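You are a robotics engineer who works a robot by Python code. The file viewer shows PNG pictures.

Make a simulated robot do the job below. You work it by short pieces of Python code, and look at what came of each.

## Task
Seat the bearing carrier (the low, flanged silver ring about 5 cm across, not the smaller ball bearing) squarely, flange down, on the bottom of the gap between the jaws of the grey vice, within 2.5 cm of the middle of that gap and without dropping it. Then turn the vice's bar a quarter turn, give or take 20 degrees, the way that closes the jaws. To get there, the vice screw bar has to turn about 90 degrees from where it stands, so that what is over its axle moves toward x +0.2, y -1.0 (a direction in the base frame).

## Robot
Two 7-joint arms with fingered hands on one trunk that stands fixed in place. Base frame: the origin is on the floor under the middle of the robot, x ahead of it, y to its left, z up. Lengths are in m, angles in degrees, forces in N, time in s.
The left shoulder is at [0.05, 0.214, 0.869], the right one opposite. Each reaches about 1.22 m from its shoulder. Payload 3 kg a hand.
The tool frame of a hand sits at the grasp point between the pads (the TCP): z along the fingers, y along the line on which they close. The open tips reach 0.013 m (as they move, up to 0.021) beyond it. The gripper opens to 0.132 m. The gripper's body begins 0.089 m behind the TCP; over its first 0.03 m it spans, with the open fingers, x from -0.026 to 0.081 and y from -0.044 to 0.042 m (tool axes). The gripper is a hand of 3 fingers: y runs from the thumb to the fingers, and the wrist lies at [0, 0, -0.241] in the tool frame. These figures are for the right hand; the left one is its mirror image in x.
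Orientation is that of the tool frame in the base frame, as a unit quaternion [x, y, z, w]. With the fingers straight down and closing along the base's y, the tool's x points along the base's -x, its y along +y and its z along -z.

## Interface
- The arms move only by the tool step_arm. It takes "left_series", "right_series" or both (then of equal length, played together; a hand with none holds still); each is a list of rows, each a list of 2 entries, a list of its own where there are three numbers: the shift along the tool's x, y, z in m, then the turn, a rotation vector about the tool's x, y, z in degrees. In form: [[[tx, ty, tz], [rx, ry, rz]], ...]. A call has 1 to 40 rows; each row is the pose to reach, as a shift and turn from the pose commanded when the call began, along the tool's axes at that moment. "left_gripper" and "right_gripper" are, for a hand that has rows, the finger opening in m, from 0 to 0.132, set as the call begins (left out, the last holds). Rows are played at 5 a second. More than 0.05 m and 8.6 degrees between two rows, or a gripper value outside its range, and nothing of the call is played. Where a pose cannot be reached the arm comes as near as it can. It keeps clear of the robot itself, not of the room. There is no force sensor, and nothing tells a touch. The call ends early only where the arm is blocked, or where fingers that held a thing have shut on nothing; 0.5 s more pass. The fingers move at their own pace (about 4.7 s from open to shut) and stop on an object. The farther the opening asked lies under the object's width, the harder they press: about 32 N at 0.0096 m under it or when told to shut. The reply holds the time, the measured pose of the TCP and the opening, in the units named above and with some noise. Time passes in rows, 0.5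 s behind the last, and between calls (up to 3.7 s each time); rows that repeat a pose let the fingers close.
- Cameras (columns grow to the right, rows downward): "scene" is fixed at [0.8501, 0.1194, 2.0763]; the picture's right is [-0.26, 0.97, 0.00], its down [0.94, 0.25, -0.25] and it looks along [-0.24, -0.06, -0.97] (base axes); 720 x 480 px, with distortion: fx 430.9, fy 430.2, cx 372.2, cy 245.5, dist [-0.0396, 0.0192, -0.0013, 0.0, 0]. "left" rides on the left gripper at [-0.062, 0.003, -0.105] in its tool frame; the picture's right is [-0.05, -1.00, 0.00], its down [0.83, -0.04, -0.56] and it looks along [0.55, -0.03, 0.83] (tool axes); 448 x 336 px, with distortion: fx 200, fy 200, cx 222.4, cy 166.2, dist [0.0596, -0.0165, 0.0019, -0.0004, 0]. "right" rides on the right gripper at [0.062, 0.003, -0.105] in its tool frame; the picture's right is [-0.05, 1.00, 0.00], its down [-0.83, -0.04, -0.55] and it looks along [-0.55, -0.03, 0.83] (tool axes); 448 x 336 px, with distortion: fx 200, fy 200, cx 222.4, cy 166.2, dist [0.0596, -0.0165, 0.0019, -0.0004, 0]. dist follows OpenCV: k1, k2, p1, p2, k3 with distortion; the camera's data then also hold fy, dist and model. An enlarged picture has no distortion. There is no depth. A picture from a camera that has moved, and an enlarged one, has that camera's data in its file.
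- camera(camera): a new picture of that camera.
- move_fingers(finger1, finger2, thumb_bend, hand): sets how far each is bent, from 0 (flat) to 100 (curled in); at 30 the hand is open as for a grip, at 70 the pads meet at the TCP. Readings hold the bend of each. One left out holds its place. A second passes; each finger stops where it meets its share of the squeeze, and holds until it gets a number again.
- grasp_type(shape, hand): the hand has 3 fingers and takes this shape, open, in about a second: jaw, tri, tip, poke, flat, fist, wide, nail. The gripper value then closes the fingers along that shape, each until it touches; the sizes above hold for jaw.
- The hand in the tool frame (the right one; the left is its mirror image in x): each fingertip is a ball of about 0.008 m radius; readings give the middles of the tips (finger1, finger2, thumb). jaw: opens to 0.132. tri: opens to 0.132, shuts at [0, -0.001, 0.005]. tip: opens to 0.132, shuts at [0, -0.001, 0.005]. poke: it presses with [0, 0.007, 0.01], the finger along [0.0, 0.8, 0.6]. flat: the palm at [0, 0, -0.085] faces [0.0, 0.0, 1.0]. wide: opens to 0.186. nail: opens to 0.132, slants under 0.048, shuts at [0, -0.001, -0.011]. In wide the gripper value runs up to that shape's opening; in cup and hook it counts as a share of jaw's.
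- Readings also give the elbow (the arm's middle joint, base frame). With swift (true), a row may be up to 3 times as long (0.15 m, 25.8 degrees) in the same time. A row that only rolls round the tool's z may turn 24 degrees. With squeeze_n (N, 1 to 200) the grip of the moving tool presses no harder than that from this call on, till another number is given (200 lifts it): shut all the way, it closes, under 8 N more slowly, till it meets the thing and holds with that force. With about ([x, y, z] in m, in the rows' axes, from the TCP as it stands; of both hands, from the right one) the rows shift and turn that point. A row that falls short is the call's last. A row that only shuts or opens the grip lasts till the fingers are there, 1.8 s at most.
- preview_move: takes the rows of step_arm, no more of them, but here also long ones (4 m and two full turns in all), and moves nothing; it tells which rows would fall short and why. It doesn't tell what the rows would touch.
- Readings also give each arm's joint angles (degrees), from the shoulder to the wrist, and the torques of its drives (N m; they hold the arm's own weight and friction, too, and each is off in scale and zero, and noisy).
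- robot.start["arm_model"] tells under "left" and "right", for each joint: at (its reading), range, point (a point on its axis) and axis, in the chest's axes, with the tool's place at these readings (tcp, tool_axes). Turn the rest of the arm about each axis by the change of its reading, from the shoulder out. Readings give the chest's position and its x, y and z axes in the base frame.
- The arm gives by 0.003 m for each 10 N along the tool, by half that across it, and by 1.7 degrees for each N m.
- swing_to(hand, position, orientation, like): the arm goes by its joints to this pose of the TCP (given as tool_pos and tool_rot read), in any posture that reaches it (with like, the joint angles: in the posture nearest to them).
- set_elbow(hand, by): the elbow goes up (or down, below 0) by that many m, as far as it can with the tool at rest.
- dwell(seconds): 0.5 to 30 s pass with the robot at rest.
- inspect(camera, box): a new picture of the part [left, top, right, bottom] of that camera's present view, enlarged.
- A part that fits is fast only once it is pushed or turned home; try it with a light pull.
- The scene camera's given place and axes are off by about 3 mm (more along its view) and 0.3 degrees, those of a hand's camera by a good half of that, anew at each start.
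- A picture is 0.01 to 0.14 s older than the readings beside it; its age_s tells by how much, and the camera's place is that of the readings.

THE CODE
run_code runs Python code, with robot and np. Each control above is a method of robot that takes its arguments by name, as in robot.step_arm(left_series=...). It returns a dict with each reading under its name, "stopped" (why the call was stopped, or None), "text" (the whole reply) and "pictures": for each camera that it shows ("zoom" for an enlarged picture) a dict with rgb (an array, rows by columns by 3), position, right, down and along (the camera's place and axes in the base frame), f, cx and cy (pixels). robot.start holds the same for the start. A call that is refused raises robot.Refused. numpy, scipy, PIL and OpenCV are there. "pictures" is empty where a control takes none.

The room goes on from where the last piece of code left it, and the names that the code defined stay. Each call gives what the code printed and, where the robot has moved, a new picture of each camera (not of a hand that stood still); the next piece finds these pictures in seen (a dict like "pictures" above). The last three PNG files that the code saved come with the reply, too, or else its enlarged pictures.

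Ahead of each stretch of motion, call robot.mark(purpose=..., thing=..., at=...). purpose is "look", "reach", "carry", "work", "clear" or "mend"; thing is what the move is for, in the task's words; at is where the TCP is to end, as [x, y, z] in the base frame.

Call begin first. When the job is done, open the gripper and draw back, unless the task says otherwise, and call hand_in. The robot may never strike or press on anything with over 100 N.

Request:
begin()

```text
The code runs in /workdir/runs/start0.
time: 0.0
left_tool_pos: [0.3422, 0.4869, 1.1607]
left_tool_rot: [0.0, 1.0, 0.0, 0.0]
left_finger_gap: 0.1321
left_shape: jaw
left_bend: [30.0, 30.0, 30.0]
left_fingertips: [[-0.0117, 0.0742, 0.005], [0.012, 0.0742, 0.005], [-0.0004, -0.0747, 0.0046]]
left_joint angles: [41.9, 0.2, 0.7, 21.3, -1.4, 31.4, 47.9]
left_joint torques: [0.43, -12.61, 0.04, -3.92, -0.07, -0.13, -0.01]
left_elbow: [0.1574, 0.3203, 1.4892]
right_tool_pos: [0.3509, -0.4004, 1.2314]
right_tool_rot: [0.212, 0.977, -0.001, -0.001]
right_finger_gap: 0.132
right_shape: jaw
right_bend: [30.0, 30.0, 30.0]
right_fingertips: [[0.0117, 0.0737, 0.0049], [-0.012, 0.0747, 0.0052], [-0.0003, -0.0749, 0.0039]]
right_joint angles: [19.1, -1.5, 6.2, 18.7, -13.2, 36.4, -88.0]
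right_joint torques: [-0.26, -7.92, -2.53, -4.41, 0.0, 0.03, -0.19]
right_elbow: [0.1206, -0.3028, 1.5063]
chest position: [0.0006, 0.0008, 0.9523]
chest axes: [[1.0, 0.0, 0.0], [0.0, 1.0, 0.0], [0.0, 0.0, 1.0]]
at 0 s; pictures: scene, right, left
```

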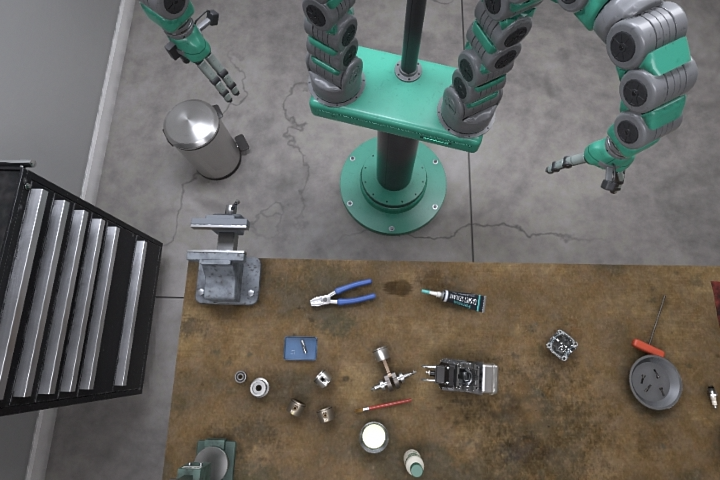

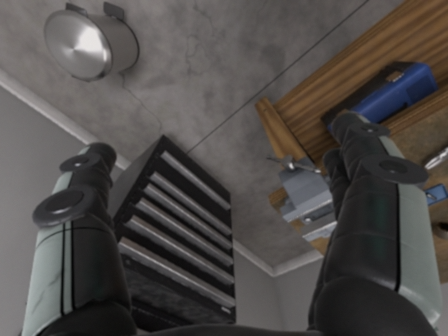

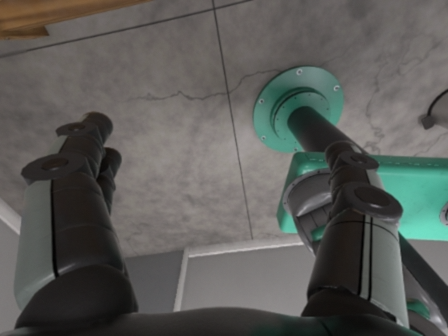

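```python
import numpy as np
from PIL import Image
print(robot.start.keys())
print(robot.start["arm_model"])
for k,p in robot.start['pictures'].items():
    print(k,{a:b for a,b in p.items() if a!='rgb'})
z1=robot.inspect(camera="scene",box=[165,190,285,320])
z2=robot.inspect(camera="scene",box=[220,355,300,415])
z3=robot.inspect(camera="right",box=[250,135,360,255])
for z in (z1,z2,z3):
    print({a:(b if a!='rgb' else b.shape) for a,b in z['pictures']['zoom'].items()})
```

```text
dict_keys(['stopped', 'text', 'time', 'left_tool_pos', 'left_tool_rot', 'left_finger_gap', 'left_shape', 'left_bend', 'left_fingertips', 'left_joint angles', 'left_joint torques', 'left_elbow', 'right_tool_pos', 'right_tool_rot', 'right_finger_gap', 'right_shape', 'right_bend', 'right_fingertips', 'right_joint angles', 'right_joint torques', 'right_elbow', 'chest position', 'chest axes', 'pictures', 'arm_model'])
{'left': {'at': [41.94, 0.23, 0.7, 21.27, -1.4, 31.42, 47.94], 'range': [[-141.0, 141.0], [-24.0, 37.0], [-36.0, 36.0], [-17.0, 37.0], [-164.0, 164.0], [-39.0, 39.0], [-172.0, 172.0]], 'point': [[0.05, 0.2138, -0.085], [0.0507, 0.2144, 0.1515], [0.0514, 0.2163, 0.303], [0.1588, 0.3205, 0.5368], [0.2149, 0.3711, 0.5424], [0.3427, 0.4864, 0.4479], [0.3426, 0.4864, 0.3879]], 'axis': [[0.0, 0.0, 1.0], [-2.0052, 2.2314, 0.0], [-1.4875, -1.3367, 0.024], [-2.6737, 2.9735, -0.0972], [-0.7404, -0.6681, -0.0737], [-2.0099, 2.2272, 0.0004], [0.0004, 0.0002, 1.0]], 'slides': [False, False, False, False, False, False, False], 'tcp': [0.3426, 0.4864, 0.2065], 'tool_axes': [[-1.0, 0.0, 0.0004], [0.0, 1.0, -0.0002], [-0.0004, -0.0002, -1.0]]}, 'right': {'at': [19.15, -1.46, 6.24, 18.69, -13.19, 36.43, -88.04], 'range': [[-141.0, 141.0], [-24.0, 37.0], [-36.0, 36.0], [-17.0, 37.0], [-164.0, 164.0],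 [-39.0, 39.0], [-172.0, 172.0]], 'point': [[0.05, -0.2137, -0.085], [0.0445, -0.2118, 0.1514], [0.0309, -0.2158, 0.302], [0.1209, -0.3043, 0.5556], [0.1869, -0.3318, 0.5806], [0.3523, -0.4006, 0.5189], [0.3523, -0.4006, 0.4589]], 'axis': [[0.0, 0.0, -1.0], [0.9841, 2.834, 0.0], [1.8838, -0.6541, 0.1533], [1.2185, 3.711, 0.8621], [0.8715, -0.3628, 0.33], [1.1529, 2.7696, 0.0005], [-0.0002, 0.0002, -1.0]], 'slides': [False, False, False, False, False, False, False], 'tcp': [0.3522, -0.4005, 0.2776], 'tool_axes': [[-0.9095, 0.4157, 0.0003], [0.4157, 0.9095, 0.0001], [-0.0002, 0.0002, -1.0]]}}
scene {'position': array([0.8501, 0.1194, 2.0763]), 'right': array([-0.2566,  0.9665,  0.    ]), 'down': array([ 0.9363,  0.2486, -0.2481]), 'along': array([-0.2398, -0.0637, -0.9687]), 'f': 430.9, 'cx': 372.2, 'cy': 245.5, 'fy': 430.2, 'dist': array([-0.0396,  0.0192, -0.0013,  0.    ,  0.    ]), 'model': 'radial', 'age_s': 0.097}
right {'position': array([ 0.2993, -0.3723,  1.3369]), 'right': array([0.463 , 0.8864, 0.002 ]), 'down': array([ 0.7369, -0.3862,  0.5548]), 'along': array([ 0.4925, -0.2554, -0.832 ]), 'f': 200.0, 'cx': 222.4, 'cy': 166.2, 'fy': 200.0, 'dist': array([ 0.0596, -0.0165,  0.0019, -0.0004,  0.    ]), 'model': 'radial', 'age_s': 0.031}
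left {'position': array([0.4043, 0.4902, 1.2667]), 'right': array([ 0.0543, -0.9985,  0.0015]), 'down': array([-0.8303, -0.0443,  0.5556]), 'along': array([-0.5547, -0.0313, -0.8315]), 'f': 200.0, 'cx': 222.4, 'cy': 166.2, 'fy': 200.0, 'dist': array([ 0.0596, -0.0165,  0.0019, -0.0004,  0.    ]), 'model': 'radial', 'age_s': 0.038}
{'position': array([0.8501, 0.1194, 2.0763]), 'right': array([-0.2566,  0.9665,  0.    ]), 'down': array([ 0.9363,  0.2486, -0.2481]), 'along': array([-0.2398, -0.0637, -0.9687]), 'f': 1580.1, 'cx': 903.6, 'cy': 205.1, 'age_s': 0.097, 'rgb': (482, 720, 3)}
{'position': array([0.8501, 0.1194, 2.0763]), 'right': array([-0.2566,  0.9665,  0.    ]), 'down': array([ 0.9363,  0.2486, -0.2481]), 'along': array([-0.2398, -0.0637, -0.9687]), 'f': 3372.9, 'cx': 1245.9, 'cy': -862.7, 'age_s': 0.097, 'rgb': (482, 720, 3)}
{'position': array([ 0.2993, -0.3723,  1.3369]), 'right': array([0.463 , 0.8864, 0.002 ]), 'down': array([ 0.7369, -0.3862,  0.5548]), 'along': array([ 0.4925, -0.2554, -0.832 ]), 'f': 560.5, 'cx': -2.7, 'cy': 87.3, 'age_s': 0.031, 'rgb': (333, 448, 3)}
at 0 s; pictures: 002_zoom.png, 003_zoom.png, 004_zoom.png
```

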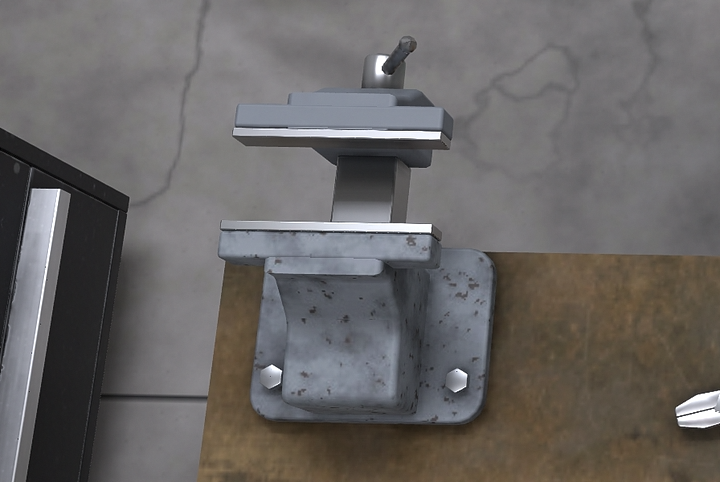

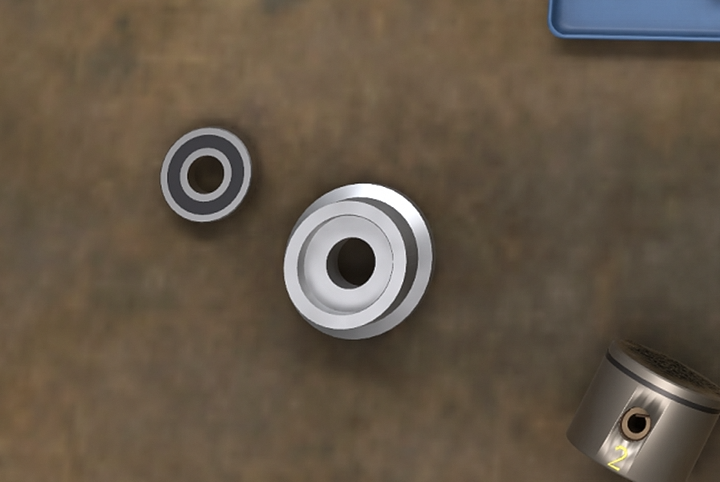

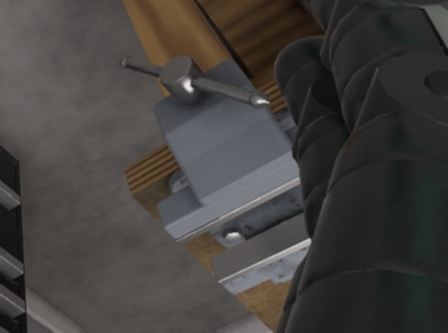

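```python
import cv2
from scipy.spatial.transform import Rotation as R
def ray(p,u,v):
    if 'dist' in p and p.get('dist') is not None:
        K=np.array([[p['f'],0,p['cx']],[0,p.get('fy',p['f']),p['cy']],[0,0,1]])
        x,y=cv2.undistortPoints(np.array([[[u,v]]],float),K,np.array(p['dist']))[0,0]
    else:
        x=(u-p['cx'])/p['f'];y=(v-p['cy'])/p['f']
    d=x*np.array(p['right'])+y*np.array(p['down'])+np.array(p['along'])
    return np.array(p['position']),d/np.linalg.norm(d)
def proj(p,X):
    X=np.atleast_2d(X)-p['position']
    c=np.stack([X@p['right'],X@p['down'],X@p['along']],1)
    if 'dist' in p and p.get('dist') is not None:
        K=np.array([[p['f'],0,p['cx']],[0,p.get('fy',p['f']),p['cy']],[0,0,1]])
        return cv2.projectPoints(c,np.zeros(3),np.zeros(3),K,np.array(p['dist']))[0][:,0]
    return np.stack([c[:,0]/c[:,2]*p['f']+p['cx'],c[:,1]/c[:,2]*p['f']+p['cy']],1)
def onz(p,u,v,z):
    o,d=ray(p,u,v);return o+d*(z-o[2])/d[2]
def tri(*obs):
    A=np.zeros((3,3));b=np.zeros(3);rs=[ray(*o) for o in obs]
    for o,d in rs:
        M=np.eye(3)-np.outer(d,d);A+=M;b+=M@o
    X=np.linalg.solve(A,b)
    return X,[float(np.linalg.norm(np.cross(X-o,d))) for o,d in rs]
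def zoom(cam,box): return robot.inspect(camera=cam,box=box)['pictures']['zoom']
def save(p,name,s=1):
    im=p['rgb'] if isinstance(p,dict) else p
    Image.fromarray(im).resize((int(im.shape[1]*s),int(im.shape[0]*s)),Image.BICUBIC).save(name)
np.set_printoptions(precision=4,suppress=True)
S0=robot.start['pictures']['scene'];R0=robot.start['pictures']['right']
Z1,Z2,Z3=[z['pictures']['zoom'] for z in (z1,z2,z3)]
Za=zoom('scene',[185,195,265,265])
Zb=zoom('right',[262,148,322,190])
Zc=zoom('right',[270,185,345,250])
save(Za,'a.png',1.5);save(Zb,'b.png',2);save(Zc,'c.png',2)
```

```text
at 0 s; pictures: a.png, b.png, c.png
```

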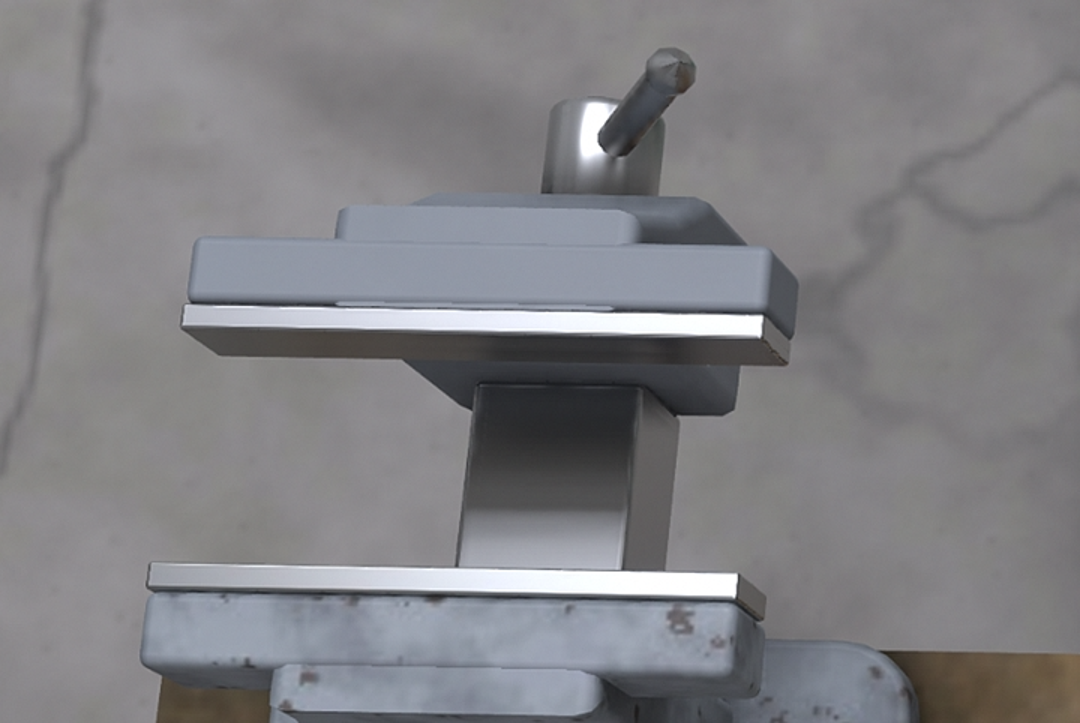

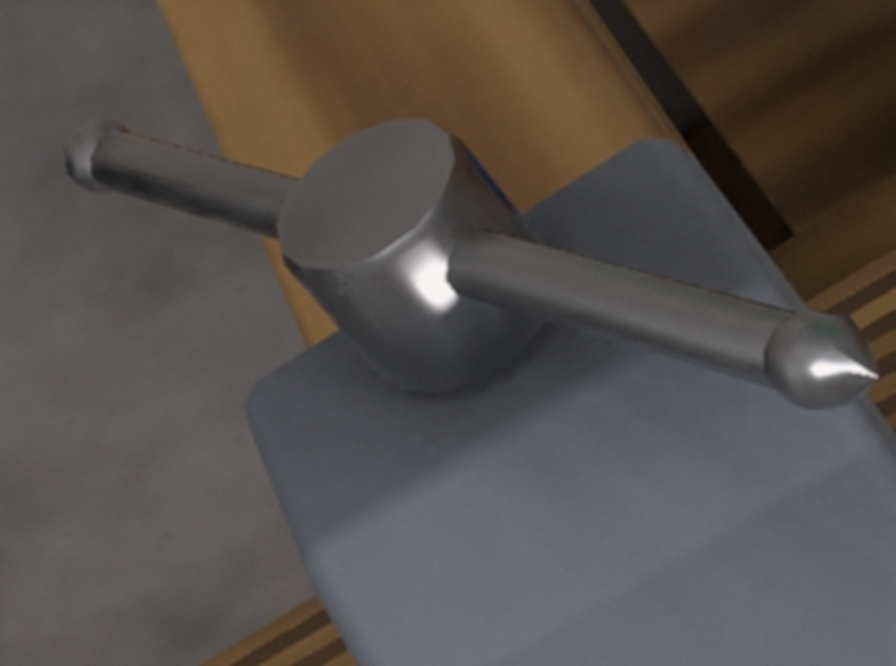

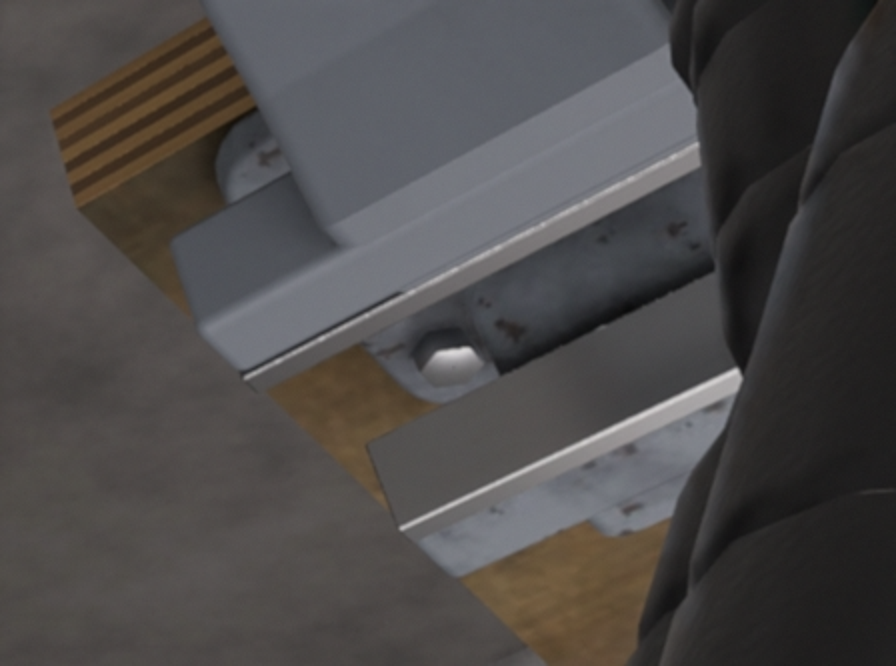

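```python
def T2(a,b,pa=Za,pb=Zc,sa=1.5,sb=2): return tri((pa,a[0]/sa,a[1]/sa),(pb,b[0]/sb,b[1]/sb))
print('knob',T2((671,71),(820,361),pb=Zb))
print('bar root',T2((615,143),(470,262),pb=Zb))
print('mov inner',T2((181,325),(262,391)))
print('mov outer',T2((184,305),(245,377)))
print('fix inner',T2((149,563),(401,528)))
print('fix outer',T2((147,588),(415,541)))
# bench corner by heights
for z in np.arange(0.74,0.95,0.02):
    X=onz(Zc,40,104,z);print(round(z,2),X,proj(Z1,X))
```

```text
knob (array([ 0.5687, -0.3158,  1.0323]), [0.0011393691676876972, 0.001139369167687764])
bar root (array([ 0.5768, -0.3457,  0.9782]), [0.0009922767972713577, 0.0009922767972713245])
mov inner (array([ 0.665 , -0.4031,  1.0463]), [0.0004967724313590475, 0.0004967724313591317])
mov outer (array([ 0.6599, -0.4048,  1.0456]), [0.0007078322443455398, 0.0007078322443455591])
fix inner (array([ 0.723 , -0.3894,  1.0458]), [0.0005643526521779813, 0.000564352652178131])
fix outer (array([ 0.729 , -0.3878,  1.0457]), [0.0006587820976610594, 0.0006587820976611899])
0.74 [ 0.9131 -0.4682  0.74  ] [[202.7789 498.4036]]
0.76 [ 0.8925 -0.465   0.76  ] [[205.0664 473.2851]]
0.78 [ 0.8719 -0.4617  0.78  ] [[207.406  447.5952]]
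0.8 [ 0.8514 -0.4585  0.8   ] [[209.7994 421.314 ]]
0.82 [ 0.8308 -0.4553  0.82  ] [[212.2486 394.421 ]]
0.84 [ 0.8102 -0.4521  0.84  ] [[214.7554 366.8944]]
0.86 [ 0.7897 -0.4489  0.86  ] [[217.3221 338.7117]]
0.88 [ 0.7691 -0.4457  0.88  ] [[219.9506 309.8491]]
0.9 [ 0.7486 -0.4425  0.9   ] [[222.6433 280.2817]]
0.92 [ 0.728  -0.4393  0.92  ] [[225.4026 249.9833]]
0.94 [ 0.7074 -0.436   0.94  ] [[228.2309 218.9265]]
at 0 s; pictures: none, as the robot has not moved
```

```python
zj=1.046
P={k:onz(Za,u/1.5,v/1.5,zj) for k,(u,v) in dict(ml=(181,325),mr=(762,337),fl=(149,563),fr=(738,573)).items()}
for k in P:print(k,P[k])
ey=(P['mr']-P['ml']+P['fr']-P['fl']);print(np.linalg.norm(ey)/2);ey/=np.linalg.norm(ey)
ex=np.cross(ey,[0,0,1]);ez=np.array([0,0,1.])
C=sum(P.values())/4
print(ex,ey,C,np.degrees(np.arctan2(ex[1],ex[0])),'gap',(P['fl']-P['ml'])@ex,(P['fr']-P['mr'])@ex)
def loc(X): return np.array([(X-C)@ex,(X-C)@ey,X[2]])
def onplane(p,u,v,n,X0):
    o,d=ray(p,u,v);return o+d*((X0-o)@n)/(d@n)
# slide top
for z in [0.97,0.98,0.985,0.99,0.995,1.0]:
    print(z,[loc(onz(Za,u/1.5,v/1.5,z)) for u,v in [(476,384),(641,387),(457,566),(624,569)]])
# plate lower edge
print('plate low',[loc(onplane(Za,u/1.5,v/1.5,ex,P['ml'])) for u,v in [(219,355),(789,365)]])
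print('plate low fix',loc(onplane(Zc,367/2,447/2,ex,P['fl'])))
knob=T2((671,71),(820,361),pb=Zb)[0]
print('knob',loc(knob))
k2=onplane(Zb,100/2,156/2,ex,knob);print('knob2',loc(k2),'mid',loc((knob+k2)/2),np.linalg.norm(knob-k2))
for nm,(u,v) in dict(jawback=(195,238),jawback2=(768,247),body=(340,208),body2=(632,212)).items():print(nm,loc(onz(Za,u/1.5,v/1.5,zj)))
# carrier
Zd=zoom('scene',[245,374,275,400]);save(Zd,'a.png',1.5)
for z in (0.92,0.925,0.94,0.945):
    print(z,onz(Z2,360,261,z),onz(Z2,346,264,z),np.linalg.norm(onz(Z2,362,183,z)-onz(Z2,354,339,z)),np.linalg.norm(onz(Z2,350,200,z)-onz(Z2,342,329,z)))
Ze=zoom('scene',[170,300,360,480]);save(Ze,'b.png',1.5)
```

```text
ml [ 0.6648 -0.4027  1.046 ]
mr [ 0.6314 -0.2648  1.046 ]
fl [ 0.723  -0.3887  1.046 ]
fr [ 0.689 -0.251  1.046]
0.14191403252620596
[ 0.9713  0.2377 -0.    ] [-0.2377  0.9713  0.    ] [ 0.677  -0.3268  1.046 ] 13.752463312007412 gap 0.059787795839119924 0.059210915192493274
0.97 [array([-0.0378, -0.026 ,  0.97  ]), array([-0.0378,  0.0171,  0.97  ]), array([ 0.0111, -0.0256,  0.97  ]), array([0.0111, 0.0176, 0.97  ])]
0.98 [array([-0.035 , -0.0222,  0.98  ]), array([-0.035 ,  0.0205,  0.98  ]), array([ 0.0135, -0.0219,  0.98  ]), array([0.0135, 0.021 , 0.98  ])]
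0.985 [array([-0.0336, -0.0204,  0.985 ]), array([-0.0336,  0.0222,  0.985 ]), array([ 0.0147, -0.02  ,  0.985 ]), array([0.0146, 0.0226, 0.985 ])]
0.99 [array([-0.0321, -0.0185,  0.99  ]), array([-0.0322,  0.0239,  0.99  ]), array([ 0.0159, -0.0181,  0.99  ]), array([0.0158, 0.0243, 0.99  ])]
0.995 [array([-0.0307, -0.0166,  0.995 ]), array([-0.0308,  0.0256,  0.995 ]), array([ 0.0171, -0.0162,  0.995 ]), array([0.017, 0.026, 0.995])]
1.0 [array([-0.0293, -0.0147,  1.    ]), array([-0.0293,  0.0273,  1.    ]), array([ 0.0183, -0.0143,  1.    ]), array([0.0182, 0.0277, 1.    ])]
plate low [array([-0.0299, -0.072 ,  1.0202]), array([-0.0299,  0.0707,  1.0208])]
plate low fix [ 0.0299 -0.0728  1.0237]
knob [-0.1026  0.0364  1.0323]
knob2 [-0.1026 -0.0396  0.9027] mid [-0.1026 -0.0016  0.9675] 0.15023419977283137
jawback [-0.0522 -0.0702  1.046 ]
jawback2 [-0.0526  0.0705  1.046 ]
body [-0.0606 -0.0355  1.046 ]
body2 [-0.061   0.0362  1.046 ]
0.92 [ 1.0036 -0.1388  0.92  ] [ 1.0056 -0.1429  0.92  ] 0.04838643069901082 0.039989302957420064
0.925 [ 1.0029 -0.1376  0.925 ] [ 1.0049 -0.1417  0.925 ] 0.04817720112753704 0.0398163837195171
0.94 [ 1.0009 -0.1343  0.94  ] [ 1.0029 -0.1383  0.94  ] 0.04754951241311605 0.03929762600580849
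0.945 [ 1.0002 -0.1332  0.945 ] [ 1.0023 -0.1372  0.945 ] 0.04734028284164226 0.03912470676790573
at 0 s; pictures: a.png, b.png
```

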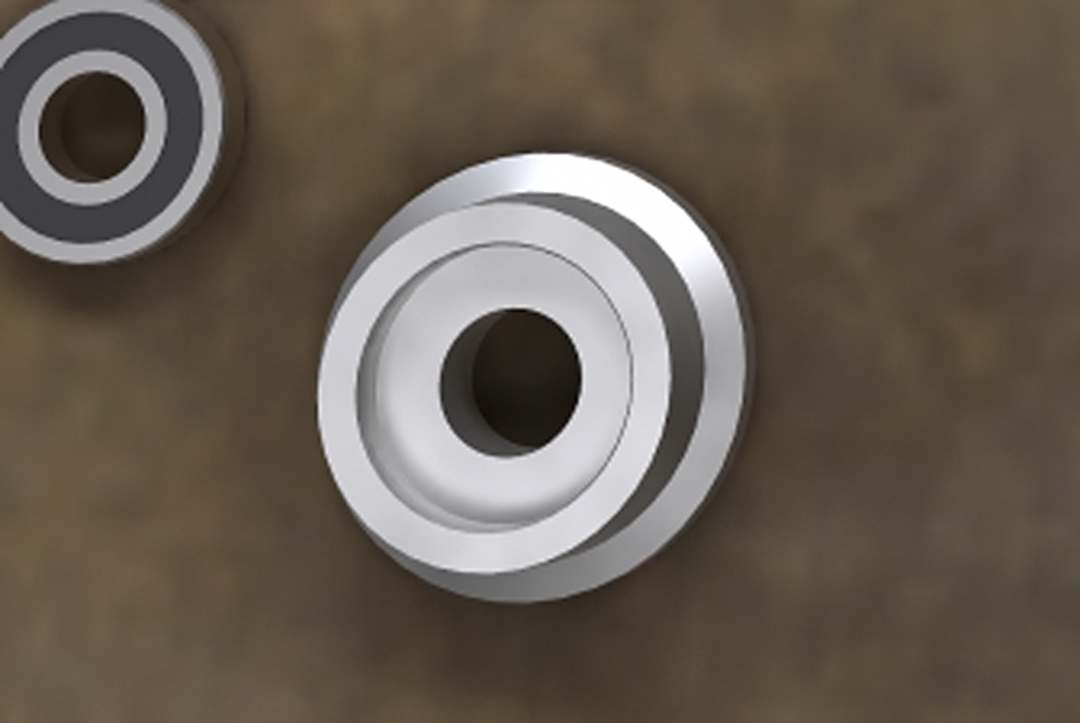

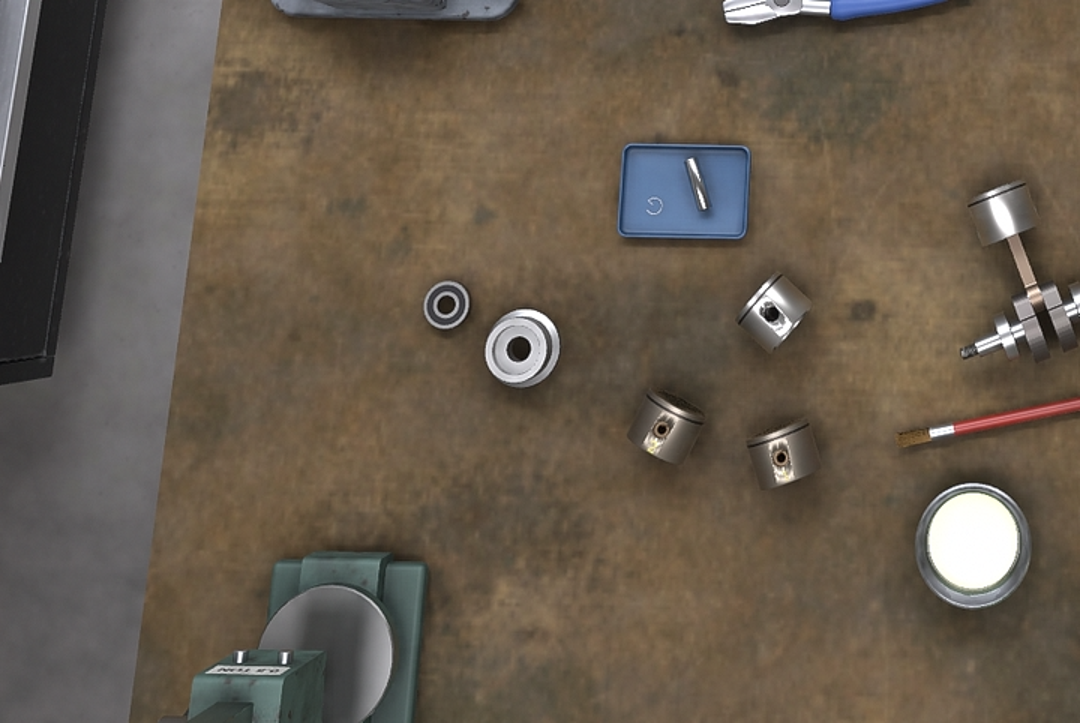

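```python
from scipy.spatial.transform import Slerp
def down(yaw): return R.from_euler('z',yaw,degrees=True)*R.from_quat([0,1,0,0])
cmdP=np.array(robot.start['right_tool_pos']);cmdR=R.from_quat(robot.start['right_tool_rot'])
def row(p,r,P0=None,R0_=None):
    P0=cmdP if P0 is None else P0;R0_=cmdR if R0_ is None else R0_
    return [R0_.inv().apply(np.array(p)-P0).tolist(),(R0_.inv()*r).as_rotvec(degrees=True).tolist()]
def prev(poses):
    r=robot.preview_move(right_series=[row(p,q) for p,q in poses]);return r
for yaw in (-25,14):
    r=prev([([0.7,-0.27,1.18],down(yaw)),([1.003,-0.138,1.02],down(yaw)),([1.003,-0.138,0.94],down(yaw))]);print(yaw,r['text'])
print(r.keys())
r=prev([([0.677,-0.327,1.12],down(13.75)),([0.677,-0.327,1.0],down(13.75))]);print(r['text'])
save(zoom('scene',[160,10,260,110]),'a.png',1.5)
save(zoom('scene',[535,125,645,200]),'b.png',1.5)
save(R0,'c.png',2)
```

```text
-25 right hand would fall short: row 1, 2, 3 (row 1: joint 6 at its end (1 is at the shoulder); short by 0.073 m and 0.0 degrees; no clear posture reaches the last pose from here)
right fingertips at the last pose, as now bent (base frame): [[1.026, -0.066, 0.937], [1.048, -0.077, 0.937], [0.974, -0.206, 0.938]]
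14 right hand would fall short: row 1, 2, 3 (row 1: joint 6 at its end (1 is at the shoulder); short by 0.073 m and 8.0 degrees; no clear posture reaches the last pose from here)
right fingertips at the last pose, as now bent (base frame): [[0.976, -0.07, 0.937], [0.999, -0.064, 0.937], [1.023, -0.211, 0.938]]
dict_keys(['stopped', 'text', 'right hand would fall short', 'right fingertips at the last pose, as now bent (base frame)', 'pictures'])
every row is in reach
right fingertips at the last pose, as now bent (base frame): [[0.65, -0.258, 0.996], [0.673, -0.252, 0.996], [0.697, -0.4, 0.997]]
at 0 s; pictures: scene, a.png, b.png, c.png
```

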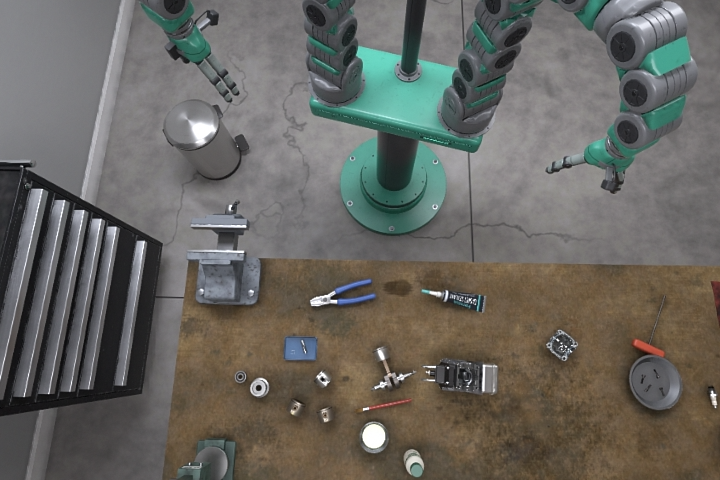

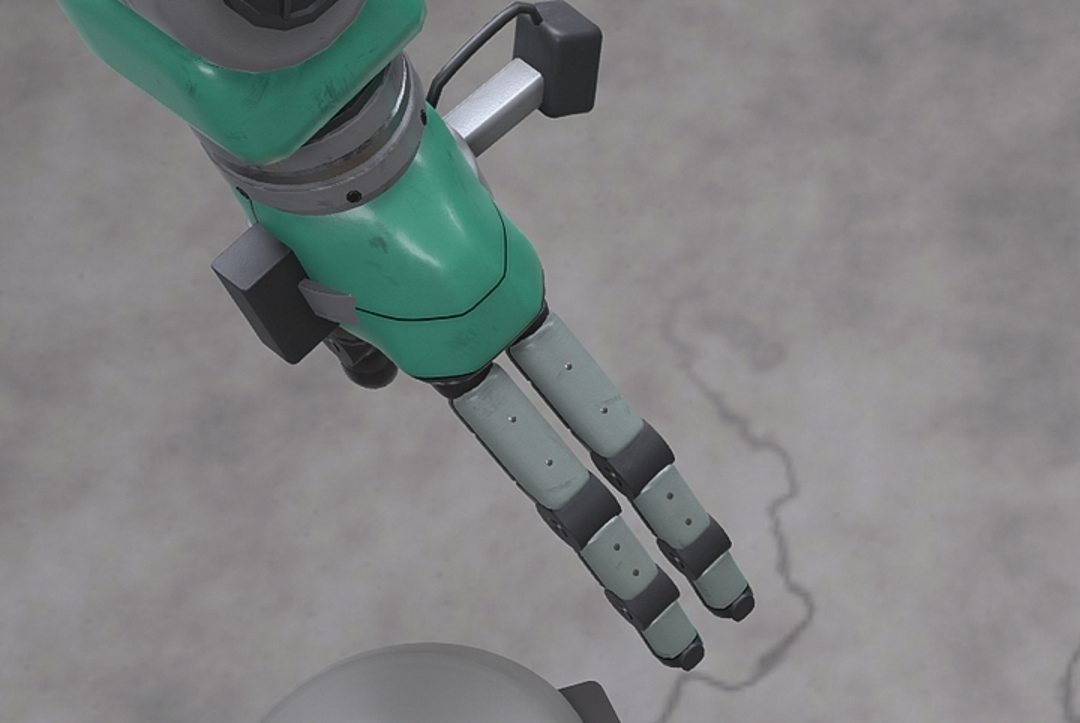

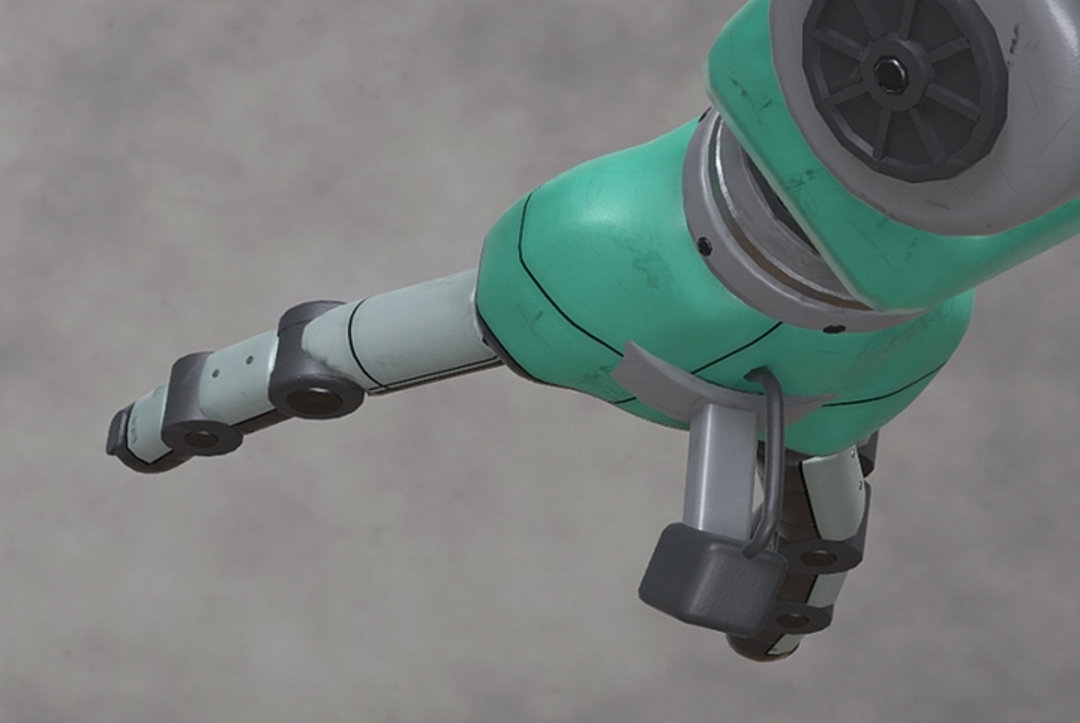

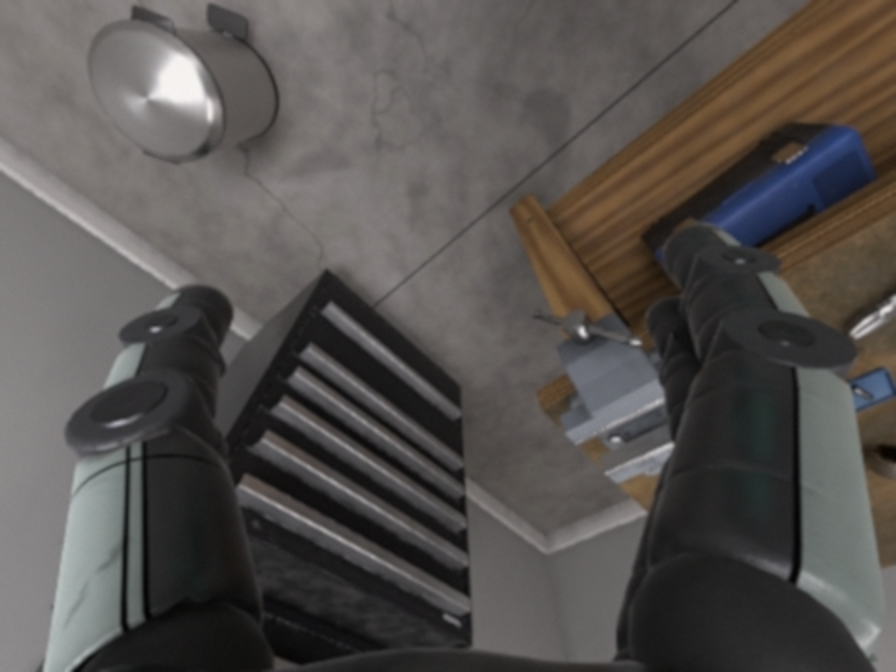

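```python
Xc=np.array([1.003,-0.138,0.935])
az=np.degrees(np.arctan2(Xc[1]+0.214,Xc[0]-0.05));print(az)
def lean(yaw,t,az): # fingers lean outward along azimuth az by t
    ax=np.array([np.sin(np.radians(az)),-np.cos(np.radians(az)),0])
    return R.from_rotvec(ax*t,degrees=True)*down(yaw)
print(lean(0,20,0).apply([0,0,1]))
for t in (0,10,15,20,25,30,35,40,45,50):
    r=prev([(Xc,lean(az,t,az))]);print(t,r['text'].split('\n')[0])
for x in (0.7,0.75,0.8,0.85,0.9):
    r=prev([([x,-0.18,0.937],down(0))]);print(x,r['text'].split('\n')[0])
```

```text
4.559583575040254
[ 0.342   0.     -0.9397]
0 right hand would fall short: row 1 (row 1: joint 6 at its end (1 is at the shoulder); short by 0.259 m and 10.0 degrees; no clear posture reaches the last pose from here)
10 right hand would fall short: row 1 (row 1: joint 6 at its end (1 is at the shoulder); short by 0.187 m and 8.0 degrees; no clear posture reaches the last pose from here; it does with the tool turned by [2.0, -30.0, 0.0] degrees about the base axes)
15 right hand would fall short: row 1 (row 1: joint 6 at its end (1 is at the shoulder); short by 0.153 m and 6.0 degrees; no clear posture reaches the last pose from here; it does with the tool turned by [2.0, -30.0, 0.0] degrees about the base axes)
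20 right hand would fall short: row 1 (row 1: the arm can't take that pose from this posture; short by 0.114 m and 5.0 degrees; no clear posture reaches the last pose from here; it does with the tool turned by [1.0, -15.0, 0.0] degrees about the base axes)
25 right hand would fall short: row 1 (row 1: the arm can't take that pose from this posture; short by 0.078 m and 3.0 degrees; no clear posture reaches the last pose from here; it does with the tool turned by [10.0, -10.0, 4.0] degrees about the base axes)
30 right hand would fall short: row 1 (row 1: the arm can't take that pose from this posture; short by 0.038 m and 2.0 degrees; no clear posture reaches the last pose from here; it does with the tool turned by [10.0, -10.0, 5.0] degrees about the base axes)
35 every row is in reach
40 every row is in reach
45 every row is in reach
50 every row is in reach
0.7 every row is in reach
0.75 every row is in reach
0.8 every row is in reach
0.85 right hand would fall short: row 1 (row 1: joint 6 at its end (1 is at the shoulder); short by 0.036 m and 1.0 degrees; no clear posture reaches the last pose from here; it does with the tool turned by [11.0, -11.0, 0.0] degrees about the base axes)
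0.9 right hand would fall short: row 1 (row 1: joint 6 at its end (1 is at the shoulder); short by 0.111 m and 4.0 degrees; no clear posture reaches the last pose from here; it does with the tool turned by [0.0, -15.0, 0.0] degrees about the base axes)
at 0 s; pictures: scene
```

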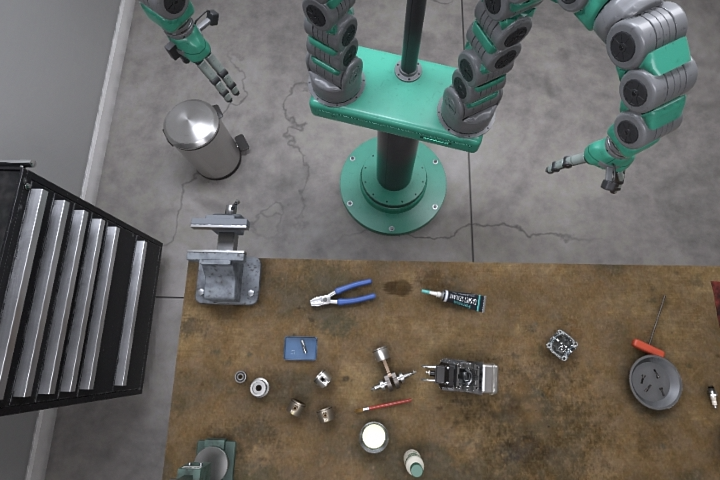

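```python
from scipy.optimize import least_squares
from scipy.interpolate import CubicSpline, PchipInterpolator
zt=0.919
print('bearing',onz(Z2,206,175,zt+0.009))
print('pliers tip',onz(Ze,724/1.5,12/1.5,zt+0.005))
print('tray',[onz(Ze,u/1.5,v/1.5,zt+0.008) for u,v in [(622,144),(618,237),(750,146)]])
print('vice base',[onz(Z1,u,v,zt+0.005) for u,v in [(495,255),(485,420)]])
print('bench edge',onz(Z1,500,251,zt),onz(Z1,719,257,zt))
def fitc(p,pts,z,s=1):
    Q=np.array([onz(p,u/s,v/s,z)[:2] for u,v in pts])
    f=least_squares(lambda a:np.linalg.norm(Q-a[:2],axis=1)-a[2],[*Q.mean(0),0.02]);return f.x
top=[(318,400),(505,201),(671,375),(483,574),(380,255),(610,520)]
bodylow=[(535,192),(705,365),(660,245),(660,495)]
fl=[(550,152),(745,360),(520,602),(420,198),(690,515)]
for h in (0.018,0.022,0.026):print('top',h,fitc(Zd,top,zt+h,1.5))
for h in (0.004,0.006,0.008):print('low',h,fitc(Zd,bodylow,zt+h,1.5))
for h in (0.002,0.004,0.006):print('fl',h,fitc(Zd,fl,zt+h,1.5))
def path(wps,vmax=0.04,wmax=6.5,nmin=4,ease=True):
    ps=np.array([cmdP]+[np.array(w[0],float) for w in wps]);rs=[cmdR]+[w[1] for w in wps]
    d=[max(np.linalg.norm(ps[i+1]-ps[i])/vmax,np.degrees((rs[i].inv()*rs[i+1]).magnitude())/wmax,1e-3) for i in range(len(wps))]
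    s=np.r_[0,np.cumsum(d)]
    fp=PchipInterpolator(s,ps);fr=PchipInterpolator(s,np.array([(r*rs[0].inv()).as_rotvec() for r in rs]))
    n=max(nmin,int(np.ceil(s[-1]))+(3 if ease else 0))
    w=np.ones(n)
    if ease:
        for i,a in enumerate((0.3,0.6,0.85)):
            if i<n: w[i]=min(w[i],a);w[-1-i]=min(w[-1-i],a*0.9)
    t=np.cumsum(w)/w.sum()*s[-1]
    return [(fp(x),R.from_rotvec(fr(x))*rs[0]) for x in t]
def go(poses,**kw):
    global cmdP,cmdR,last
    last=robot.step_arm(right_series=[row(p,q) for p,q in poses],**kw)
    cmdP,cmdR=np.array(poses[-1][0],float),poses[-1][1]
    rep(last);return last
def rep(r):
    print('stopped',r['stopped'],'t',r['time'])
    print('pos',r['right_tool_pos'],'err',np.array(r['right_tool_pos'])-cmdP,'rot err',(R.from_quat(r['right_tool_rot'])*cmdR.inv()).as_rotvec(degrees=True))
    for k in ('right_finger_gap','right_bend','right_fingertips','right_joint angles','right_joint torques'):print(k,r.get(k))
def pv(poses): print(len(poses),prev(poses)['text'].split('\n')[0])
for yaw in (8,14):
  for t in (34,35,36,37):
    print(yaw,t,end=' ');pv([(Xc+[0,0,0.003],lean(yaw,t,yaw))])
```

```text
bearing [ 0.9901 -0.194   0.928 ]
pliers tip [ 0.7611 -0.0753  0.924 ]
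tray [array([ 0.8629, -0.1149,  0.927 ]), array([ 0.9207, -0.0992,  0.927 ]), array([ 0.8422, -0.0321,  0.927 ])]
vice base [array([ 0.6803, -0.2414,  0.924 ]), array([ 0.799 , -0.2093,  0.924 ])]
bench edge [ 0.6757 -0.2403  0.919 ] [ 0.638  -0.0802  0.919 ]
top 0.018 [ 1.0036 -0.1392  0.0197]
top 0.022 [ 1.0031 -0.1383  0.0196]
top 0.026 [ 1.0026 -0.1374  0.0195]
low 0.004 [ 1.0037 -0.1392  0.0201]
low 0.006 [ 1.0035 -0.1387  0.0201]
low 0.008 [ 1.0032 -0.1383  0.02  ]
fl 0.002 [ 1.0036 -0.1391  0.024 ]
fl 0.004 [ 1.0033 -0.1386  0.024 ]
fl 0.006 [ 1.0031 -0.1382  0.0239]
8 34 1 right hand would fall short: row 1 (row 1: the arm can't take that pose from this posture; short by 0.01 m and 1.0 degrees; no clear posture reaches the last pose from here; it does with the tool turned by [10.0, -9.0, 6.0] degrees about the base axes)
8 35 1 every row is in reach
8 36 1 every row is in reach
8 37 1 every row is in reach
14 34 1 right hand would fall short: row 1 (row 1: the arm can't take that pose from this posture; short by 0.013 m and 1.0 degrees; no clear posture reaches the last pose from here; it does with the tool turned by [-12.0, -3.0, -8.0] degrees about the base axes)
14 35 1 right hand would fall short: row 1 (row 1: the arm can't take that pose from this posture; short by 0.006 m and 0.0 degrees; another posture of the arm reaches the last pose)
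14 36 1 every row is in reach
14 37 1 every row is in reach
at 0 s; pictures: scene
```

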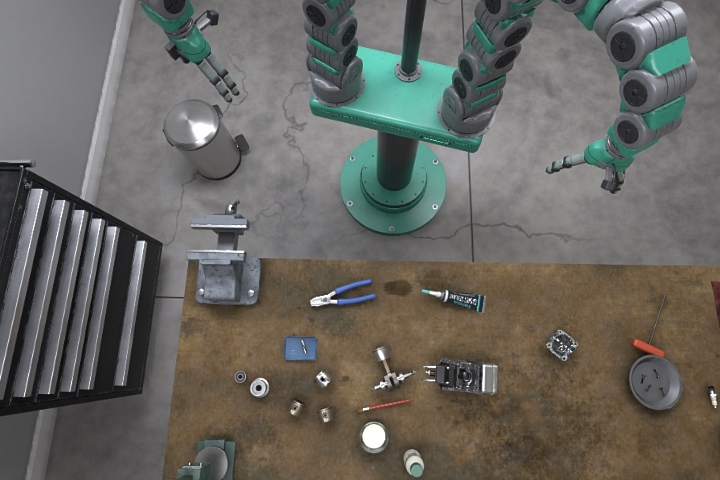

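```python
Rg=lean(14,37,14)*R.from_euler('z',12.4,degrees=True)
pin=np.array([0.006,-0.0005,0.012])
Cc=np.array([1.0033,-0.1387,zt+0.014])
Pg=Cc-Rg.apply(pin)
Ppre=Pg-Rg.apply([0,0,0.05])
mid=Slerp([0,1],R.concatenate([cmdR,Rg]))(0.65)
ps=path([([0.70,-0.23,1.15],mid),(Ppre,Rg)])
t=prev(ps+[(Pg,Rg)])['text'];print(len(ps),t)
if t.startswith('every'):
    robot.mark(purpose='reach',thing='bearing carrier',at=Pg.tolist())
    go(ps,right_gripper=0.058,squeeze_n=12)
```

```text
22 every row is in reach
right fingertips at the last pose, as now bent (base frame): [[0.992, -0.066, 0.947], [1.011, -0.067, 0.961], [1.011, -0.214, 0.935]]
stopped None t 4.8
pos [0.9731, -0.1491, 0.9873] err [ 0.0012 -0.0017  0.0012] rot err [ 0.3563  0.1144 -0.1455]
right_finger_gap 0.0572
right_bend [53.0, 53.0, 53.0]
right_fingertips [[0.0117, 0.0368, 0.0047], [-0.0119, 0.037, 0.0051], [0.0004, -0.0376, 0.0052]]
right_joint angles [-8.2, 22.1, 4.6, 4.5, 6.5, 20.0, -94.2]
right_joint torques [-0.65, -23.73, -1.1, -9.36, 0.38, 0.39, -0.19]
at 5 s; pictures: scene, right
```

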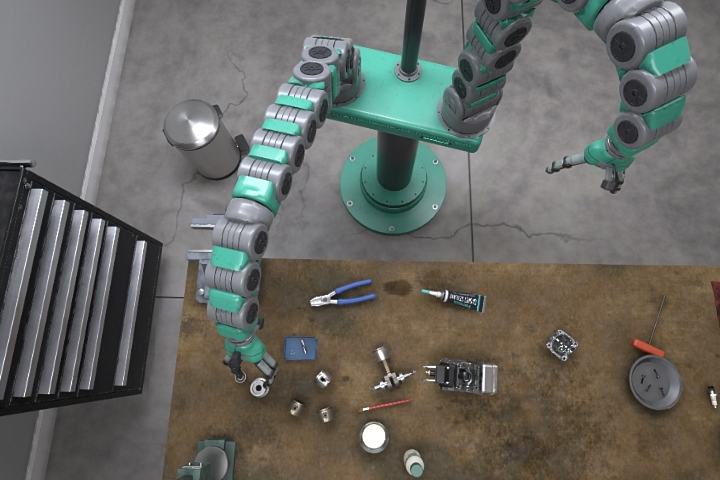

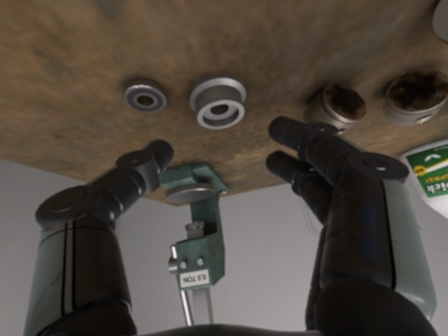

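```python
H1=zoom('right',[178,68,258,138]);save(H1,'a.png',2)
S1=zoom('scene',[215,340,295,405]);save(S1,'b.png',1.5)
H1f=seen['right']
def tipsw(r): return np.array(r['right_tool_pos'])+R.from_quat(r['right_tool_rot']).apply(r['right_fingertips'])
print(proj(S1,tipsw(last))*1.5,proj(H1f,tipsw(last))*2)
save(H1f,'c.png',2)
```

```text
[[695.4862 399.5729]
 [652.007  490.8737]
 [367.2692 375.6211]] [[564.8597 259.2851]
 [556.6781 327.0108]
 [319.1923 304.0209]]
at 5 s; pictures: a.png, b.png, c.png
```

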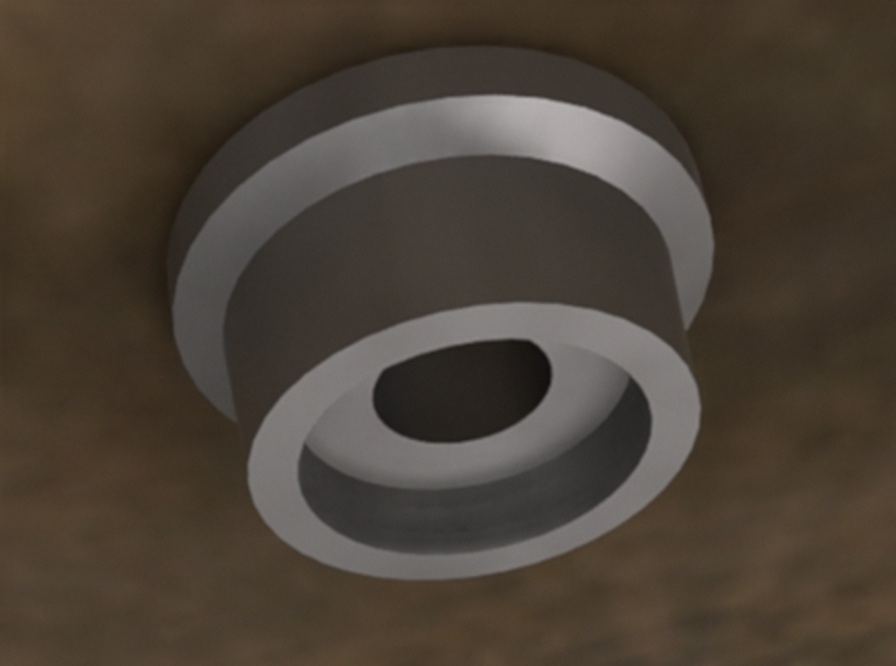

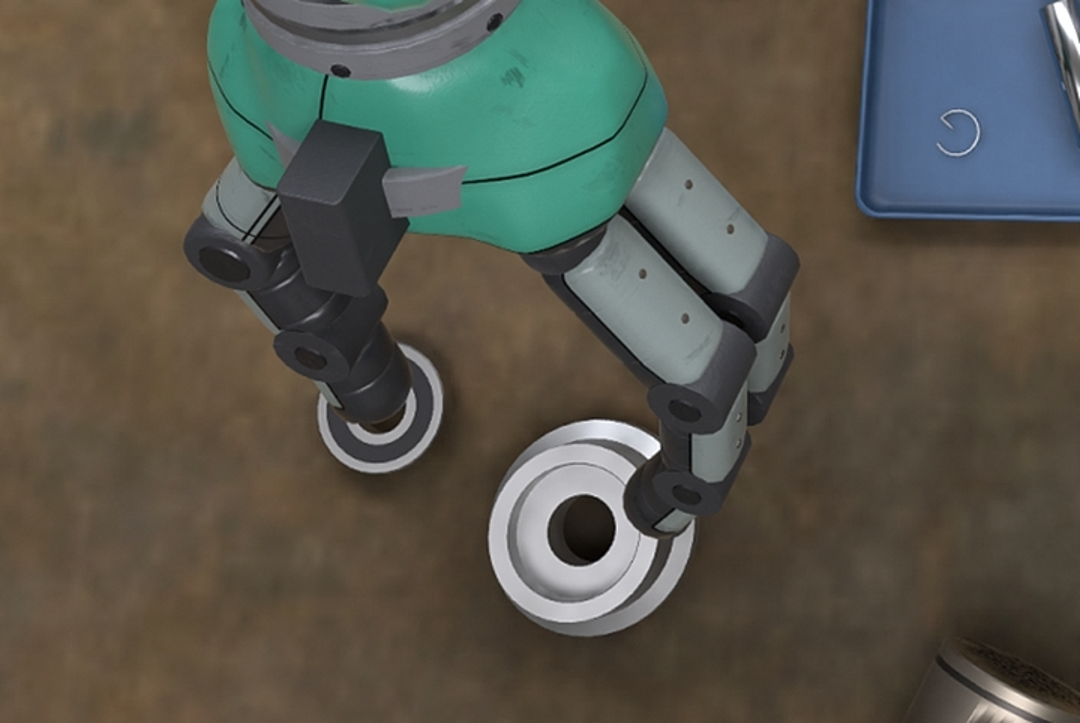

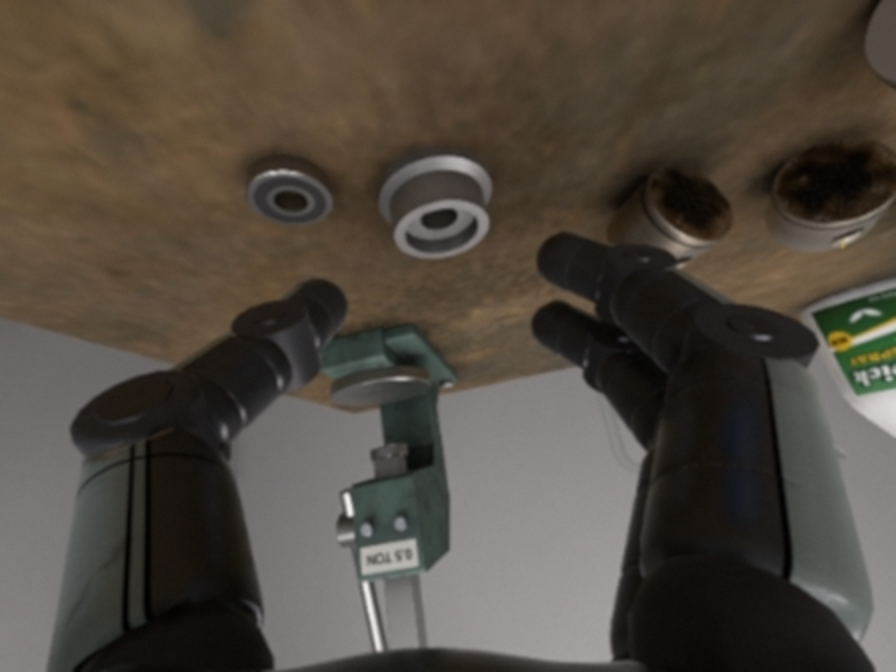

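```python
htop=[(248,470),(300,380),(400,325),(530,302),(640,325),(700,405),(650,500),(550,560),(430,580),(310,552)]
hlow=[(224,330),(290,228),(400,170),(490,155),(600,175),(660,232)]
hfl=[(173,305),(240,185),(360,118),(490,94),(620,120),(714,240),(200,385)]
hbot=[(230,140),(340,72),(480,45),(600,72),(680,150)]
for z in (0.936,0.938,0.94,0.942,0.944,0.946):print(z,'top',fitc(H1,htop,z,2),fitc(Zd,top,z,1.5))
for z in (0.922,0.924,0.926,0.928):print(z,'low',fitc(H1,hlow,z,2),'fl',fitc(H1,hfl,z,2))
for z in (0.915,0.917,0.919,0.921):print(z,'bot',fitc(H1,hbot,z,2))
```

```text
0.936 top [ 1.0099 -0.1392  0.0204] [ 1.0038 -0.1394  0.0197]
0.938 top [ 1.007  -0.1396  0.02  ] [ 1.0035 -0.139   0.0196]
0.94 top [ 1.004  -0.14    0.0196] [ 1.0032 -0.1385  0.0196]
0.942 top [ 1.0011 -0.1404  0.0192] [ 1.003  -0.138   0.0196]
0.944 top [ 0.9982 -0.1408  0.0188] [ 1.0027 -0.1376  0.0195]
0.946 top [ 0.9952 -0.1412  0.0184] [ 1.0024 -0.1371  0.0195]
0.922 low [ 1.0093 -0.1392  0.0208] fl [ 1.0063 -0.1398  0.0245]
0.924 low [ 1.0068 -0.1396  0.0204] fl [ 1.0038 -0.1401  0.024 ]
0.926 low [ 1.0042 -0.1399  0.0201] fl [ 1.0012 -0.1404  0.0236]
0.928 low [ 1.0016 -0.1402  0.0197] fl [ 0.9987 -0.1408  0.0232]
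0.915 bot [ 1.0076 -0.1397  0.0239]
0.917 bot [ 1.0052 -0.14    0.0235]
0.919 bot [ 1.0028 -0.1404  0.0231]
0.921 bot [ 1.0004 -0.1407  0.0227]
at 5 s; pictures: none, as the robot has not moved
```

```python
zt=0.918
pin=np.array([0.006,-0.0005,0.005])
Cc=np.array([1.003,-0.1386,0.9335])
Pg=Cc-Rg.apply(pin)
ps=path([(Pg,Rg)],vmax=0.02)
t=prev(ps)['text'];print(len(ps),t)
if t.startswith('every'):
    robot.mark(purpose='reach',thing='bearing carrier',at=Pg.tolist())
    go(ps)
    print(tipsw(last))
    H2=zoom('right',[140,95,310,215]);save(H2,'a.png',2)
    S2=zoom('scene',[225,355,295,410]);save(S2,'b.png',1.5)
```

```text
6 every row is in reach
right fingertips at the last pose, as now bent (base frame): [[0.998, -0.102, 0.937], [1.017, -0.102, 0.951], [1.013, -0.176, 0.934]]
stopped None t 6.5
pos [1.0071, -0.1393, 0.9407] err [ 0.0022 -0.0003 -0.0004] rot err [ 0.3563  0.1144 -0.1455]
right_finger_gap 0.0572
right_bend [53.0, 53.0, 53.0]
right_fingertips [[0.0117, 0.0368, 0.0047], [-0.0119, 0.037, 0.0051], [0.0004, -0.0376, 0.0052]]
right_joint angles [-7.8, 26.7, 3.9, -0.9, 8.0, 22.6, -92.4]
right_joint torques [0.0, -29.06, -0.47, -6.9, 0.41, -0.49, -0.2]
[[ 0.9979 -0.1019  0.9351]
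 [ 1.0172 -0.1023  0.9486]
 [ 1.0123 -0.1757  0.9312]]
at 6 s; pictures: scene, right, a.png, b.png
```

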